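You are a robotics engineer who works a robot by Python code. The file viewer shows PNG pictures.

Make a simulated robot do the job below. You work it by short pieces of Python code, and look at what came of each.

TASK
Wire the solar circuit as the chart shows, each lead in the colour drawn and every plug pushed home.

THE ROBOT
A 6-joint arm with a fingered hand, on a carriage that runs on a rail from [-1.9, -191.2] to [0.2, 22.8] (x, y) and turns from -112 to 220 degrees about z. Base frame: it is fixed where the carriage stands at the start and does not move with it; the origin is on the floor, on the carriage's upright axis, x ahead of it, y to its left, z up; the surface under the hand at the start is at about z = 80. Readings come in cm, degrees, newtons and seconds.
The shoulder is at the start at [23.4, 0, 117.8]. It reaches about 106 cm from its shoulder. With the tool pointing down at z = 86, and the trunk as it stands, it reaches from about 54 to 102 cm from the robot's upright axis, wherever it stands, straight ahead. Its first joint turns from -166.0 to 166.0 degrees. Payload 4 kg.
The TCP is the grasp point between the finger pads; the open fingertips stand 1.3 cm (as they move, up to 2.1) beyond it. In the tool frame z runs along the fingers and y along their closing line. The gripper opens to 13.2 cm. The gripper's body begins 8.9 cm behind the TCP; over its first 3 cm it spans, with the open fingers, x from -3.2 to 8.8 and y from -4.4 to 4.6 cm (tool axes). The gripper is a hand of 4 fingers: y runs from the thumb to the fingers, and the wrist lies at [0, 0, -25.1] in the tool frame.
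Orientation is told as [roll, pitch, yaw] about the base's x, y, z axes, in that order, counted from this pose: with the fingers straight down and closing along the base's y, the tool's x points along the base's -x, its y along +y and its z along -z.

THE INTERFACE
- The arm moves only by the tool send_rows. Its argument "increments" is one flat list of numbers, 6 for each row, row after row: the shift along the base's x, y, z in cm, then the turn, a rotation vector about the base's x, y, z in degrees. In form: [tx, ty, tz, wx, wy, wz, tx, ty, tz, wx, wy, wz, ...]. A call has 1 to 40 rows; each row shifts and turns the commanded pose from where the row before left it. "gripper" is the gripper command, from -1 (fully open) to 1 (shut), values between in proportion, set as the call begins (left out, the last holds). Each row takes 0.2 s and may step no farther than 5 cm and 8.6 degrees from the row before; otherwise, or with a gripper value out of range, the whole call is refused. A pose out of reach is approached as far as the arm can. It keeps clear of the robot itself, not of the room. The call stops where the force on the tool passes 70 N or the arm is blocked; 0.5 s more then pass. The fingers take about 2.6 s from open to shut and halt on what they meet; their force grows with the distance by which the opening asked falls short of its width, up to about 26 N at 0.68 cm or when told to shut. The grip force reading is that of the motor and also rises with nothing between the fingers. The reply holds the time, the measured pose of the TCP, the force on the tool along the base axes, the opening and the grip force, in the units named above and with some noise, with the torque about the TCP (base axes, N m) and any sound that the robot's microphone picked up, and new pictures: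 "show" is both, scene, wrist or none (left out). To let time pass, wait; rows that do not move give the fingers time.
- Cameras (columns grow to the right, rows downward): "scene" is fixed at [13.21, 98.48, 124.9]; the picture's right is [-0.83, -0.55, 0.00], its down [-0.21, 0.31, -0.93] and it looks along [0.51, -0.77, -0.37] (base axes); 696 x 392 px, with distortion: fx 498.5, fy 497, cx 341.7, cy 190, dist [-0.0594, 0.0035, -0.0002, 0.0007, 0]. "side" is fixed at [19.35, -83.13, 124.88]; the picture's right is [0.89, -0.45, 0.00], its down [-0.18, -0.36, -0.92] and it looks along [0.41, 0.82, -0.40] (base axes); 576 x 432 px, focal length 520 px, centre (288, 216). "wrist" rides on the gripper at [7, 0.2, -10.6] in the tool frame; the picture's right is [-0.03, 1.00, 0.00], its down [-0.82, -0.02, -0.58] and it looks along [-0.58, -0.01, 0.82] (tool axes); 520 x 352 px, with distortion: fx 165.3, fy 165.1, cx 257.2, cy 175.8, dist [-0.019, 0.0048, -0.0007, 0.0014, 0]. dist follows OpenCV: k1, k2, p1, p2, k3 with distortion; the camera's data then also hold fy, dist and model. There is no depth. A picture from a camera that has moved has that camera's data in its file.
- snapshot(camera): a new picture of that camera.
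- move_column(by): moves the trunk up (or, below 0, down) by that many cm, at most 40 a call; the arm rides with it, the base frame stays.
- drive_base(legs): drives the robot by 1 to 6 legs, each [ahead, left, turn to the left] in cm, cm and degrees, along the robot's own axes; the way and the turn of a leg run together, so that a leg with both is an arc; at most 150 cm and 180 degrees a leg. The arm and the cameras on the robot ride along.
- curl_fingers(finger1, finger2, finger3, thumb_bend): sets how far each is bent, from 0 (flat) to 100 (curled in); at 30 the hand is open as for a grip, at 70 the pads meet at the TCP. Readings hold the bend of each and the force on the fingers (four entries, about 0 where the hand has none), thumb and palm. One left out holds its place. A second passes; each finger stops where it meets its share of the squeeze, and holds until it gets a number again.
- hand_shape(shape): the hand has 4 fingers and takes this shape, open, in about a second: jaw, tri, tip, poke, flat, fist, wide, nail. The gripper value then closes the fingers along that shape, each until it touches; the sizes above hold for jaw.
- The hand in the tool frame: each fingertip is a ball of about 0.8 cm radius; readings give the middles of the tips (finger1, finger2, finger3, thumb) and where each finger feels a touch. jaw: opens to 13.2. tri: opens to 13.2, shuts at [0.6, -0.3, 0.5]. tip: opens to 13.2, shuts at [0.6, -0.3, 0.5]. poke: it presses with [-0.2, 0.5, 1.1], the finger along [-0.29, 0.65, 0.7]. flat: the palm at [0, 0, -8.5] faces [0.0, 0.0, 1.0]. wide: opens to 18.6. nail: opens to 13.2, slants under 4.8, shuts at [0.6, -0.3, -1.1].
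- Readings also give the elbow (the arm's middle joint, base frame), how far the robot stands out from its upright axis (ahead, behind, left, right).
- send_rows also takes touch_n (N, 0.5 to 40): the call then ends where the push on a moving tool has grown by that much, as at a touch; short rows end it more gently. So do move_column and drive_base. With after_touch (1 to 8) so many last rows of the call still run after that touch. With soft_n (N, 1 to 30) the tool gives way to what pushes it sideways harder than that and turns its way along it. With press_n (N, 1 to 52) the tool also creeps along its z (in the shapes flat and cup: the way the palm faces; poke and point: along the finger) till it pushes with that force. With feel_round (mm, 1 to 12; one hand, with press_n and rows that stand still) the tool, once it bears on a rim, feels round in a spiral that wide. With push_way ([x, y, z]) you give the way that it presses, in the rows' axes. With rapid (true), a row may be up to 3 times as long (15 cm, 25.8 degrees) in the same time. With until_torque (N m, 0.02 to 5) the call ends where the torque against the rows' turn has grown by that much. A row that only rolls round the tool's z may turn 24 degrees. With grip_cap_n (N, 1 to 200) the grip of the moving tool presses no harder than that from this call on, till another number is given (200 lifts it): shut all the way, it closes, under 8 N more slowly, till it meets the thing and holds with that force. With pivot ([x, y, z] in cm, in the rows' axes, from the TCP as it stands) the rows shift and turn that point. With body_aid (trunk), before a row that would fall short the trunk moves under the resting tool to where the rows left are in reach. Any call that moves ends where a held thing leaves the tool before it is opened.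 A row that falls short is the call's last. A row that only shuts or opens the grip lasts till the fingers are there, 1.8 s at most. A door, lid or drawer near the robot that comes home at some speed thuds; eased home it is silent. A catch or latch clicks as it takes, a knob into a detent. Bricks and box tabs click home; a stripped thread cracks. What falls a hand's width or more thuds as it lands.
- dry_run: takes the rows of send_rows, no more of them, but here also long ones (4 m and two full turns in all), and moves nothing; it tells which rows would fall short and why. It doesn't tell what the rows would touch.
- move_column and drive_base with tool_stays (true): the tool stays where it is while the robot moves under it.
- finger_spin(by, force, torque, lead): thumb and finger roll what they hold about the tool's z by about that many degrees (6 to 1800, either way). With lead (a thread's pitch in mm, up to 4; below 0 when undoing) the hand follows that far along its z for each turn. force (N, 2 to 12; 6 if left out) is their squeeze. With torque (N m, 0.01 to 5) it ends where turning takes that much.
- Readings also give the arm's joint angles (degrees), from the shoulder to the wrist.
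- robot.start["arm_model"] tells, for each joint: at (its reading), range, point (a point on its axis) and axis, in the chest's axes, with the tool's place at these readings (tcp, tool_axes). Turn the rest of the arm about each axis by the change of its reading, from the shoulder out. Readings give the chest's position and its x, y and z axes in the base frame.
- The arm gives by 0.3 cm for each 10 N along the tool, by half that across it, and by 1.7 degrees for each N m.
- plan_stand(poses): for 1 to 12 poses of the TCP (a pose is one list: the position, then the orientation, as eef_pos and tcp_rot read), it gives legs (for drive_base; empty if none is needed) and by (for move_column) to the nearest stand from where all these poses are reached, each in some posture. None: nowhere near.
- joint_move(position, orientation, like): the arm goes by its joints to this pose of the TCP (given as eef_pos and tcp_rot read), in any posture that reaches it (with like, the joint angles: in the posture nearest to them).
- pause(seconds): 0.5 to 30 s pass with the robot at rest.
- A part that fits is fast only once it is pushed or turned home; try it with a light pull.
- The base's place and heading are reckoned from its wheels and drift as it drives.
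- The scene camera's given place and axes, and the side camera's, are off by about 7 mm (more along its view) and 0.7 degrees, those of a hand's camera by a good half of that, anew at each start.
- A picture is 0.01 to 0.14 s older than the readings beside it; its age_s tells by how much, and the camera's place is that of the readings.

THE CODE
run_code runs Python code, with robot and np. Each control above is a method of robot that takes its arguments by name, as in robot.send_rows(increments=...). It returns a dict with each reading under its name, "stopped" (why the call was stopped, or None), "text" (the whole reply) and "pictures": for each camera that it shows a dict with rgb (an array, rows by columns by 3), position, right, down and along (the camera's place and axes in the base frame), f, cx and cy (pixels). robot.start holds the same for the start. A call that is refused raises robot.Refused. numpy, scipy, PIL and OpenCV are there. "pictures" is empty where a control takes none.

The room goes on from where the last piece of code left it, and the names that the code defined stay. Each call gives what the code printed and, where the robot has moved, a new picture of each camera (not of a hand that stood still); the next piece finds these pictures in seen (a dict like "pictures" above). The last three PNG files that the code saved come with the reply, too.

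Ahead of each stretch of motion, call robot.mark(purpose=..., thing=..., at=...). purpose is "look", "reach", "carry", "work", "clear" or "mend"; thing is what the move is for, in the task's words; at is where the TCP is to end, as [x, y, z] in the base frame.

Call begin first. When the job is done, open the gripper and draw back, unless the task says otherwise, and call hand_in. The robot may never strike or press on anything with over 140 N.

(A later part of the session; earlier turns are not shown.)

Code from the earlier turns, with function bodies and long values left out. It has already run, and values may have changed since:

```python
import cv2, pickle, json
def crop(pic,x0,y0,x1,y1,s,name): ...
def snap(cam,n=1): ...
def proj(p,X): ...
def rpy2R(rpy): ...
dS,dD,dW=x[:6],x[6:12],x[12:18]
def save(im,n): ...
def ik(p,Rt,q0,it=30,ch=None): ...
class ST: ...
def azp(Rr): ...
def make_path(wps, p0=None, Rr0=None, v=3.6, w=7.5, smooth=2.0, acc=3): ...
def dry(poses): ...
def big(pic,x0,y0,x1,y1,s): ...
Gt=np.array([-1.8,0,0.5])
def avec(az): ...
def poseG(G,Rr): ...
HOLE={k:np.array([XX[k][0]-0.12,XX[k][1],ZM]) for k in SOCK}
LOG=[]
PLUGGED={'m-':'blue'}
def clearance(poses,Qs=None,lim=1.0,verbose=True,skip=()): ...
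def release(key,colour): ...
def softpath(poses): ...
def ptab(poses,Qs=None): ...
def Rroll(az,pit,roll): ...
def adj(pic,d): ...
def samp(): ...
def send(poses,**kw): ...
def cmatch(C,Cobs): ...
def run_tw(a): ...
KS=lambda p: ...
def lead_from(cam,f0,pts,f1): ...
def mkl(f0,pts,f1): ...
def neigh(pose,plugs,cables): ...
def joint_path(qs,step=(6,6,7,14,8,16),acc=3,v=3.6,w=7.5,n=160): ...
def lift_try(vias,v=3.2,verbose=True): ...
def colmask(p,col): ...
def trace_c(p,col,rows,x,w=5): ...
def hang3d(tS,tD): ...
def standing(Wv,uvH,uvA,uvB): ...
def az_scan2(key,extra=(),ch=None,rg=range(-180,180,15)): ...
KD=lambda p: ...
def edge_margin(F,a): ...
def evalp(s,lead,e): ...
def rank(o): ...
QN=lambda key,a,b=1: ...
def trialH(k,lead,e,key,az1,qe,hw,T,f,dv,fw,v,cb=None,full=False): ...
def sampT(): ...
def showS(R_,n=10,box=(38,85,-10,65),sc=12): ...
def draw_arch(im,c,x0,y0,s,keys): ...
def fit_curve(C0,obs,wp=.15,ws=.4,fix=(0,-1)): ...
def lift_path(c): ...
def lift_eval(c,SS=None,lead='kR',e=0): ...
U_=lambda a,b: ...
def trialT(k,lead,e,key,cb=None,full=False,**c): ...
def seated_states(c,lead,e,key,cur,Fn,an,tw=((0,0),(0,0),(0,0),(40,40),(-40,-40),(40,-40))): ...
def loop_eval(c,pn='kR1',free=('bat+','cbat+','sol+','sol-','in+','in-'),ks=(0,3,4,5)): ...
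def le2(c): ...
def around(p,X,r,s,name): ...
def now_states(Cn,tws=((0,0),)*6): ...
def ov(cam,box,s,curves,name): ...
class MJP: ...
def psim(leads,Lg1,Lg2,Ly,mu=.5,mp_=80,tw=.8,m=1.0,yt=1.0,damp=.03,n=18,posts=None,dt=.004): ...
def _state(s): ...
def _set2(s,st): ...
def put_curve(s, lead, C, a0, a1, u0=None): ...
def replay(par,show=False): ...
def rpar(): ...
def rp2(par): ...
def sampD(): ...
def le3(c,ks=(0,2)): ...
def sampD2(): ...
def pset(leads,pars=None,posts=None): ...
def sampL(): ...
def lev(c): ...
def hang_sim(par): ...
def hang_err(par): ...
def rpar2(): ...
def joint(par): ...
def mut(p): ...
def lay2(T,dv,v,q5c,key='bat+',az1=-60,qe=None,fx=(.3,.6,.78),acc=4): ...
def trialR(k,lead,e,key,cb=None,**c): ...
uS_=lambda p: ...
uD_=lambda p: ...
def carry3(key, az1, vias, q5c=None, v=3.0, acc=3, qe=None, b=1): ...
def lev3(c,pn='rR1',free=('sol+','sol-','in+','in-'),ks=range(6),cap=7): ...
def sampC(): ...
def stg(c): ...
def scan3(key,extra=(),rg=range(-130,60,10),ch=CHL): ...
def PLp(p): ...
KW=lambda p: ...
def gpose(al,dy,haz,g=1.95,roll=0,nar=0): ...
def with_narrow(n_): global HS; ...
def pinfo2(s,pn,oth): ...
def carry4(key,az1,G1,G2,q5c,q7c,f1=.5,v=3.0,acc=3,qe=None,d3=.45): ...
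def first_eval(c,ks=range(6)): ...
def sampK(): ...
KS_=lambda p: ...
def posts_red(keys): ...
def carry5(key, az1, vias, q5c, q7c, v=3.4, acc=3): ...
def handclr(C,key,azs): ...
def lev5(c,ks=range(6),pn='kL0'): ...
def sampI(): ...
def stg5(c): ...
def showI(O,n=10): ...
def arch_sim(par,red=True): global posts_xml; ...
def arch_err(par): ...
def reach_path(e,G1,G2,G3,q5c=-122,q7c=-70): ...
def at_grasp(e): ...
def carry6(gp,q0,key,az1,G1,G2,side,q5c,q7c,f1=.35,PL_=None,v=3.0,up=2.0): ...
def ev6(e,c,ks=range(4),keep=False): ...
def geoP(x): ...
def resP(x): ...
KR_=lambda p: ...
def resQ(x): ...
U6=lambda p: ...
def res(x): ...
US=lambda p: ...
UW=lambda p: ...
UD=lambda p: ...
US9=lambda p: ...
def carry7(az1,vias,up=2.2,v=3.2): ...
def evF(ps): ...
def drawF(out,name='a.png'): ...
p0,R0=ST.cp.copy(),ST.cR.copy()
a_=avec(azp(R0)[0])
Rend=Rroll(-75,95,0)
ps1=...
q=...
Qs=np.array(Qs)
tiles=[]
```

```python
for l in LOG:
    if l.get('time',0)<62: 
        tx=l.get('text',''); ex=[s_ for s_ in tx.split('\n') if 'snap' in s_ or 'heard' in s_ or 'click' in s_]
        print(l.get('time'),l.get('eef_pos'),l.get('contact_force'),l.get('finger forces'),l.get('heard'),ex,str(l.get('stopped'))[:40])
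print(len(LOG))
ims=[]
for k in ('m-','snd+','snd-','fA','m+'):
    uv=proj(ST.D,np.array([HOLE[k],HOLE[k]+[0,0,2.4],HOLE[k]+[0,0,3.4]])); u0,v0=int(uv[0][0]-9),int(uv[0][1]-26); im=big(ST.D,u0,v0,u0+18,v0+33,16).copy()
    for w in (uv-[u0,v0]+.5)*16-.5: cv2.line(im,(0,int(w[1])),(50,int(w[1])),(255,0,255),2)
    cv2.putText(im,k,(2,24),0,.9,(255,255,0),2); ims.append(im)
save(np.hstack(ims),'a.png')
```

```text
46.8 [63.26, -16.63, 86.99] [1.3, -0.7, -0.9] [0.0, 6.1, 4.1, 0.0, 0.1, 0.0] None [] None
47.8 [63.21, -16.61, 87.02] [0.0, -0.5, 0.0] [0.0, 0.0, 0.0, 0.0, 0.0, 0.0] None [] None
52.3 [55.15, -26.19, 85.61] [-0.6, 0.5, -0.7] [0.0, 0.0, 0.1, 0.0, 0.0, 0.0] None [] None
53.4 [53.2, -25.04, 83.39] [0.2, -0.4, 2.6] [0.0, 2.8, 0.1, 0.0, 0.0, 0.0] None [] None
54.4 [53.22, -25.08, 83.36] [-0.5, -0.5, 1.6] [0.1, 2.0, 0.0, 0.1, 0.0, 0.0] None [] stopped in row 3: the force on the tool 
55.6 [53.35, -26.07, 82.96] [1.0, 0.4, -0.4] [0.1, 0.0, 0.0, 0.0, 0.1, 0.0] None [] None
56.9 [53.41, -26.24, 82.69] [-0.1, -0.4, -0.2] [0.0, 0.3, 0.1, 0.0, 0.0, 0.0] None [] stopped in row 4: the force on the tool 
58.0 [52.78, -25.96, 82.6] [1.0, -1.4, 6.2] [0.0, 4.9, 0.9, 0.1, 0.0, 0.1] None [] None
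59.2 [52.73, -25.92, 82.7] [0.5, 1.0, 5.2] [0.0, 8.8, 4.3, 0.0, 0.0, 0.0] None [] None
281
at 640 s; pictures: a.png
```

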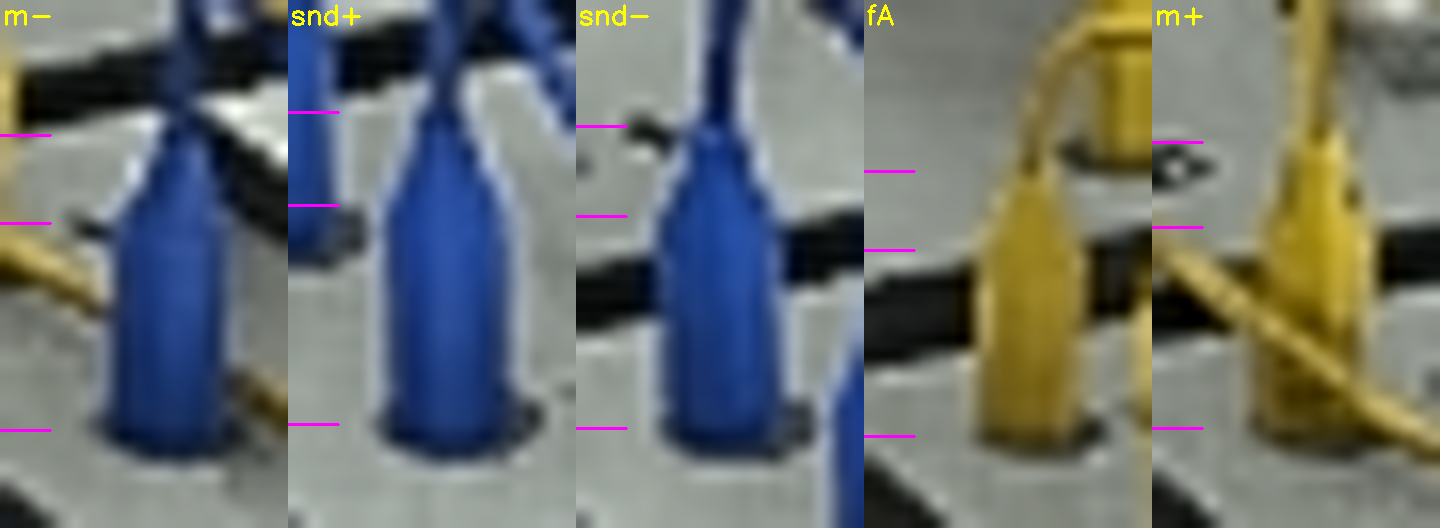

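```python
PLUGGED['lamp+']='blue'
pm=poseG([69.6,11.2,95],Rroll(-70,112,0)); pe=poseG([67,5,110],Rroll(-100,110,0))
pa=make_path([(p0+a_*1.5+[0,0,3.2],R0),pm],v=3.0,w=6,acc=2)
pb=make_path([poseG([68.5,7.5,103],Rroll(-88,112,0)),pe],*pm,v=2.2,w=5,acc=2)
rd=dry(pa+pb)
if 'every row' in rd['text']:
    robot.mark(purpose='clear',thing='wired solar circuit',at=[float(v) for v in pe[0]])
    r=send(pa)
    if not r['stopped']: r=send(pb,gripper=-1.0); print(r['text'])
```

```text
dry: every row is in reach
fingertips at the last pose, as now bent (base frame): [[64.5, 1.5, 110.4], [65.2, 5.4, 109.9], [68.7, 4.8, 109.9], [68.2, 0.9, 110.1]]
t 640.9 stop None pos [70.34, 9.49, 94.7] rot [0.2, -22.1, 109.7] F [-0.3, 0.2, 0.0] w 2.31 g 0.0 ff [0.0, 0.0, 0.0, 0.1, 0.1, 0.0] q [23.9, 40.3, 0.0, 106.6, -159.5, -50.8, -58.9]
   err [ 0.11  0.03 -0.09] [ 20.76 -16.3  115.06]
t 643.1 stop None pos [66.5, 3.27, 109.76] rot [0.2, -19.9, 79.6] F [0.2, 0.2, -0.2] w 13.22 g 0.0 ff [0.0, 0.0, 0.0, 0.0, 0.1, 0.0] q [34.0, 21.3, 0.0, 110.7, -158.6, -58.3, -36.4]
   err [-0.18  0.1  -0.09] [ 10.43 -20.3  115.69]
time: 643.1
eef_pos: [66.5, 3.27, 109.76]
tcp_rot: [0.2, -19.9, 79.6]
contact_force: [0.2, 0.2, -0.2]
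torque: [0.02, 0.04, 0.0]
width: 13.22
grip_force: 0.0
shape: nail
bend: [30.0, 30.0, 30.0, 30.0]
finger forces: [0.0, 0.0, 0.0, 0.0, 0.1, 0.0]
fingertips: [[1.76, 7.42, 0.62], [-1.79, 7.39, 0.47], [-1.84, -7.39, 0.51], [1.8, -7.35, 0.58]]
joint angles: [34.0, 21.3, 0.0, 110.7, -158.6, -58.3, -36.4]
elbow: [39.9, 11.99, 155.4]
joints allow a turn about the tool's z of: [210.0, -130.0]
trunk travel left (down, up): [-49.1, 13.7]
robot x, y, heading: [0.49, 22.33, 0.3]
stands out: [75.0, 30.0, 24.9, 236.7]
chest position: [23.72, 22.46, 117.55]
chest axes: [[1.0, 0.0057, 0.0], [-0.0057, 1.0, 0.0], [0.0, 0.0, 1.0]]
at 643 s; pictures: scene, wrist, side
```

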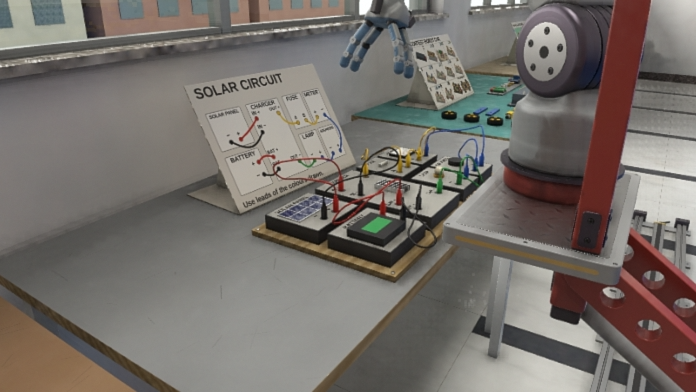

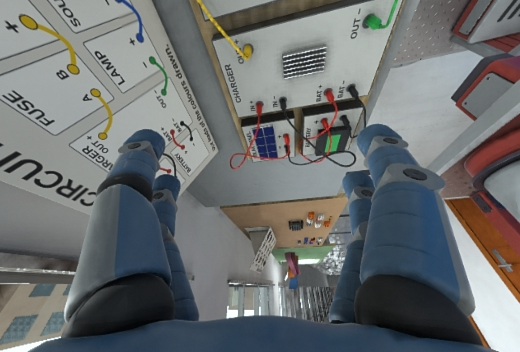

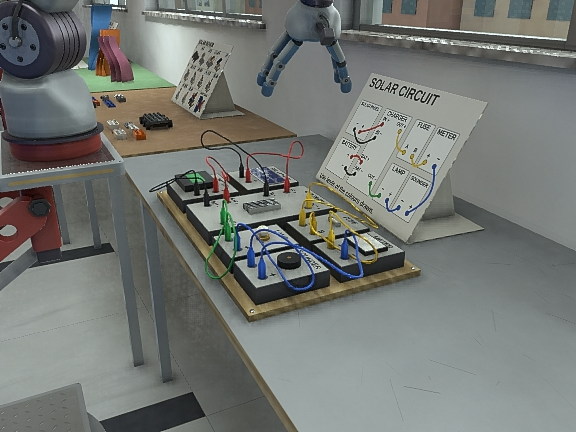

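```python
ST.D=adj(snap('side',6),dD); ST.S=adj(snap('scene',6),dS); Wf=snap('wrist',4)
save(np.hstack([big(ST.S,185,62,360,215,5),big(ST.D,312,70,492,223,5)]),'a.png')
crop(ST.D,140,120,410,320,5,'b.png'); crop(Wf,190,0,410,180,6,'c.png')
```

```text
at 643 s; pictures: a.png, b.png, c.png
```

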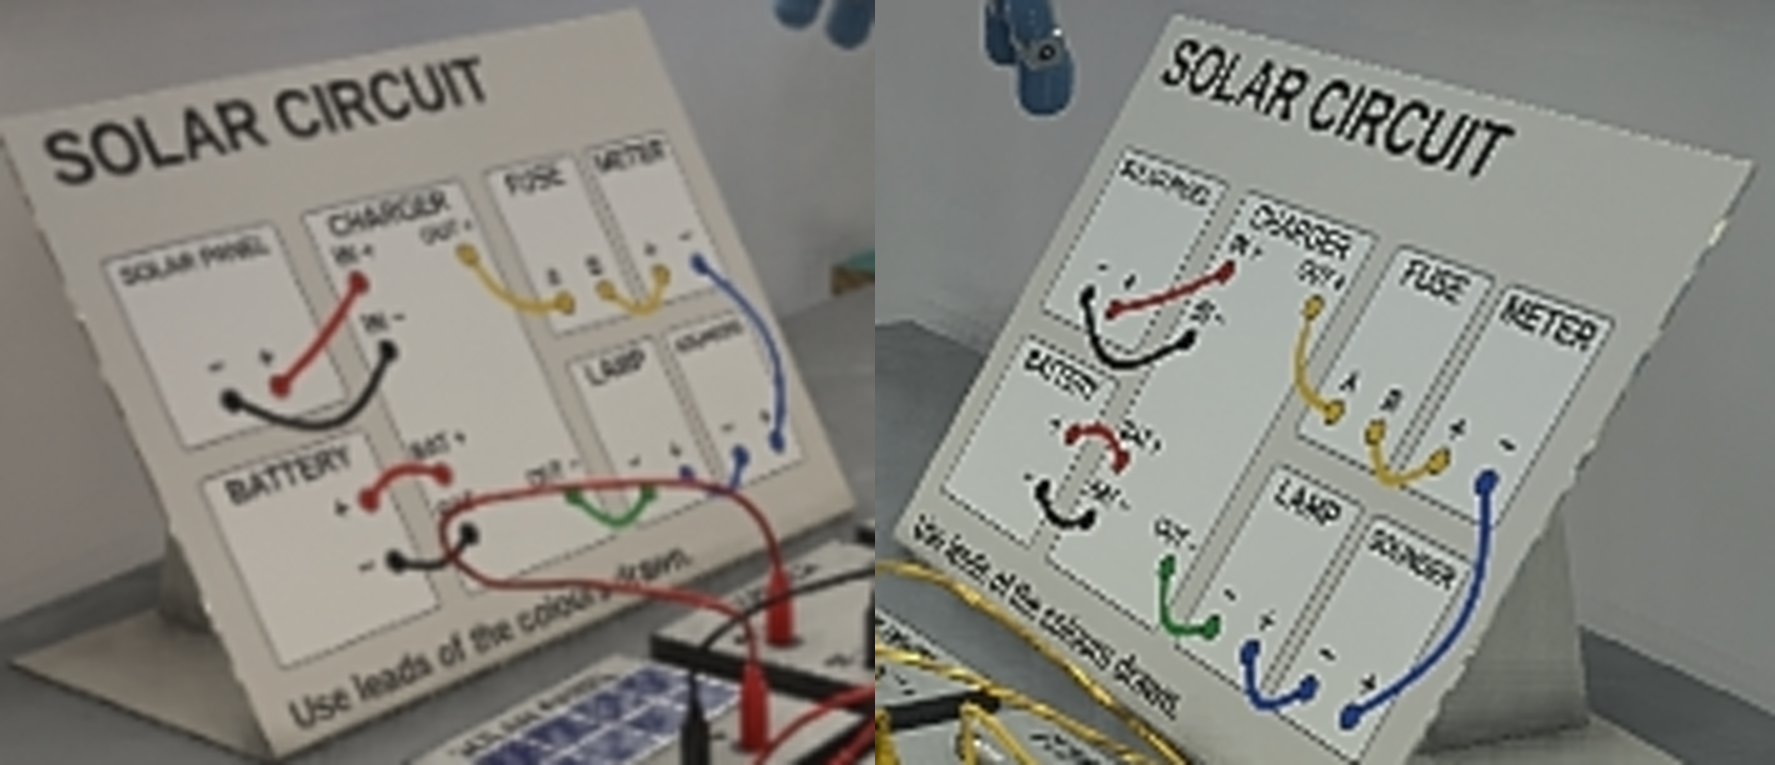

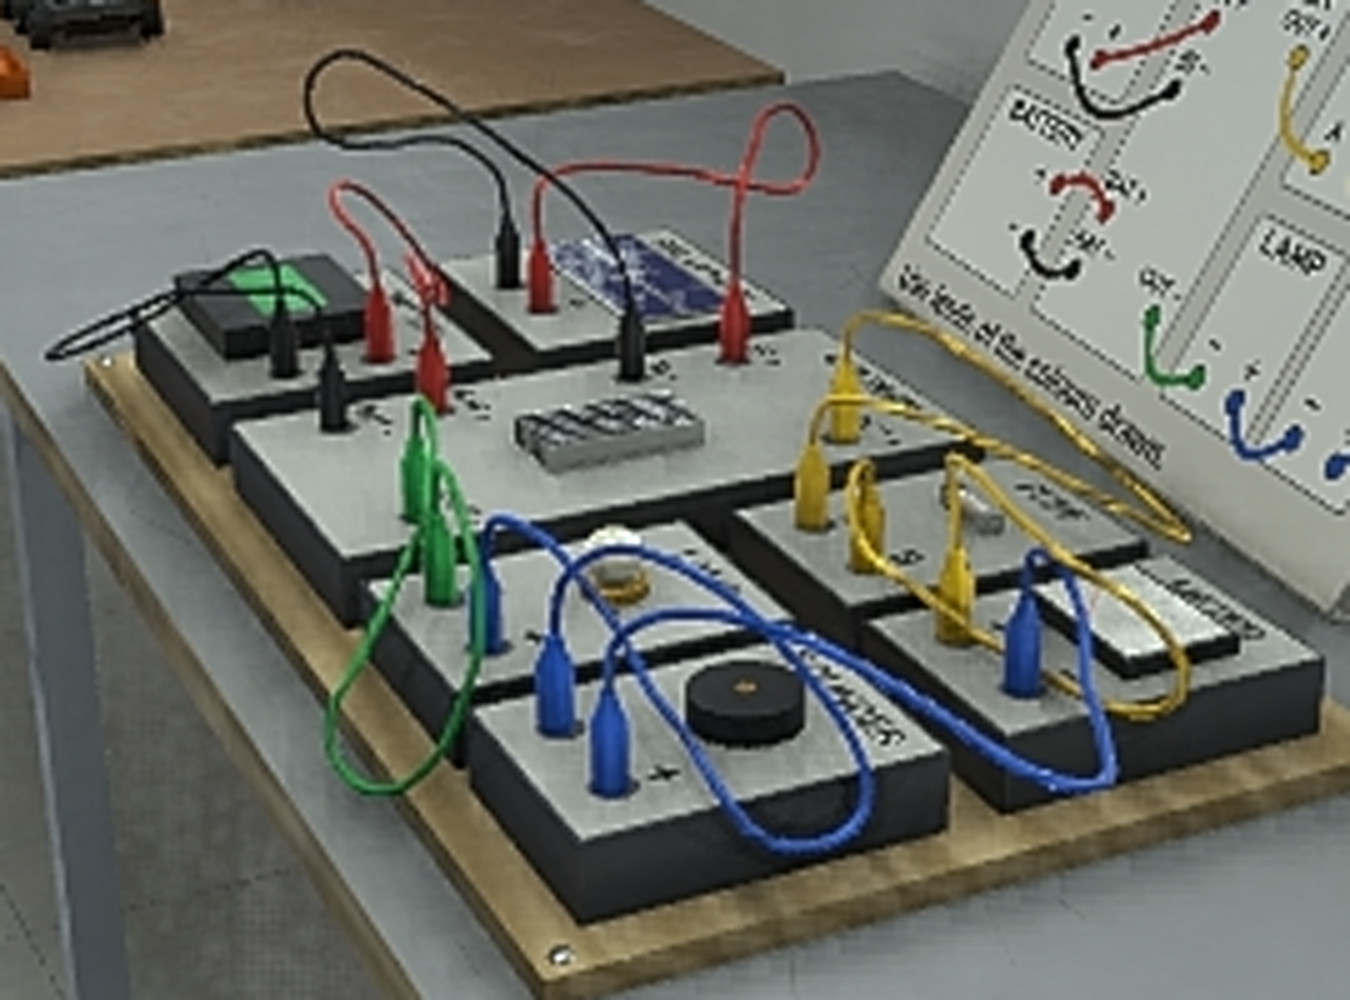

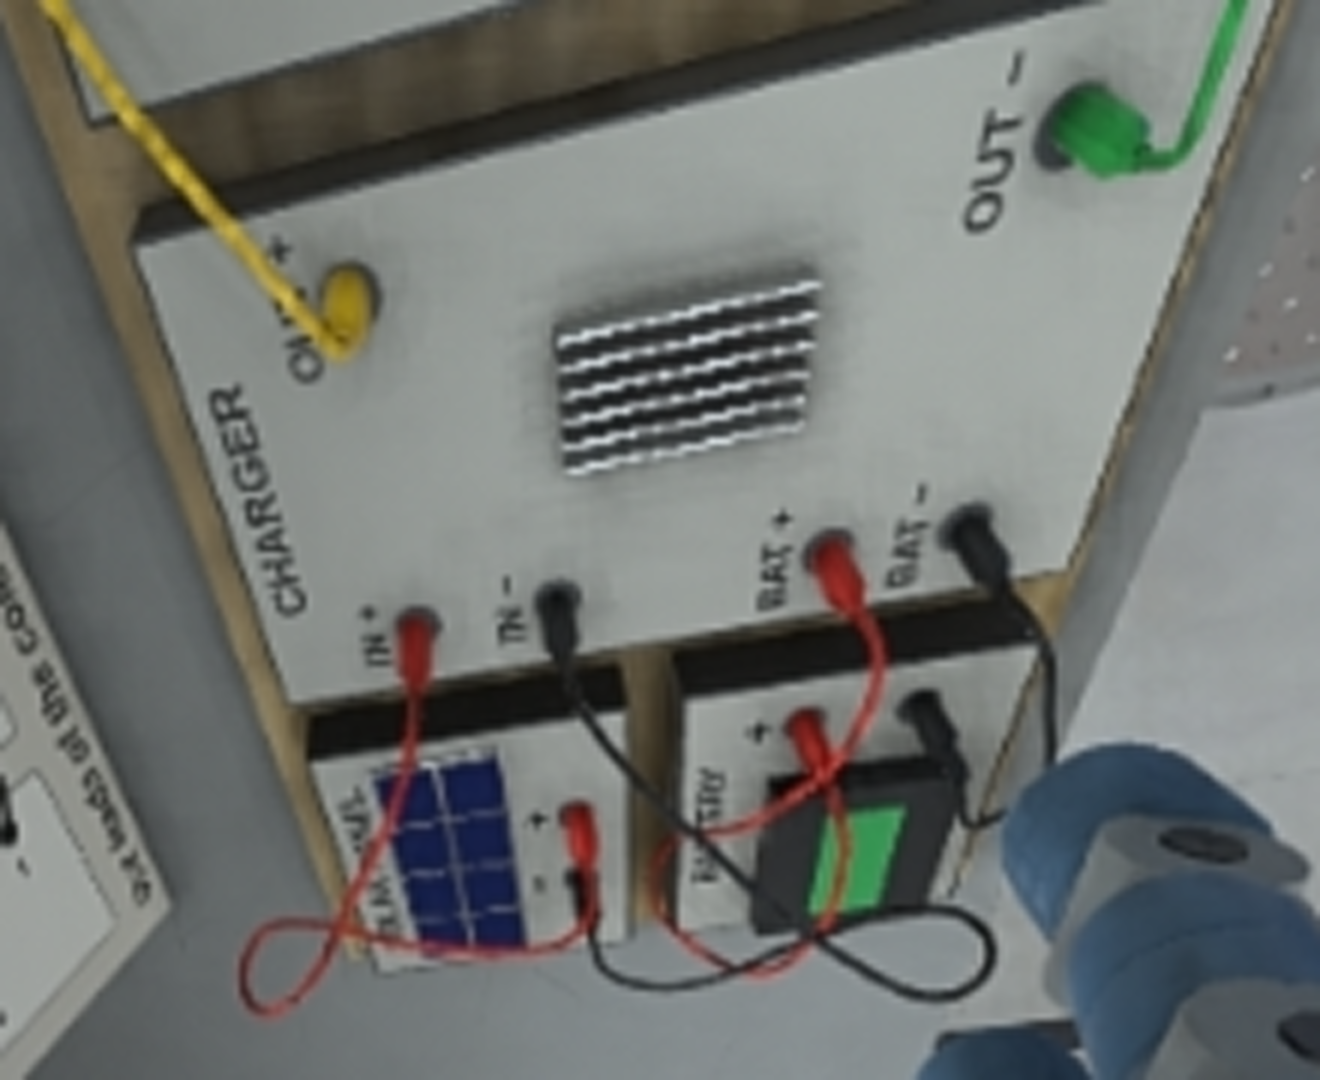

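Request:
hand_in()

```text
Handed in.
```

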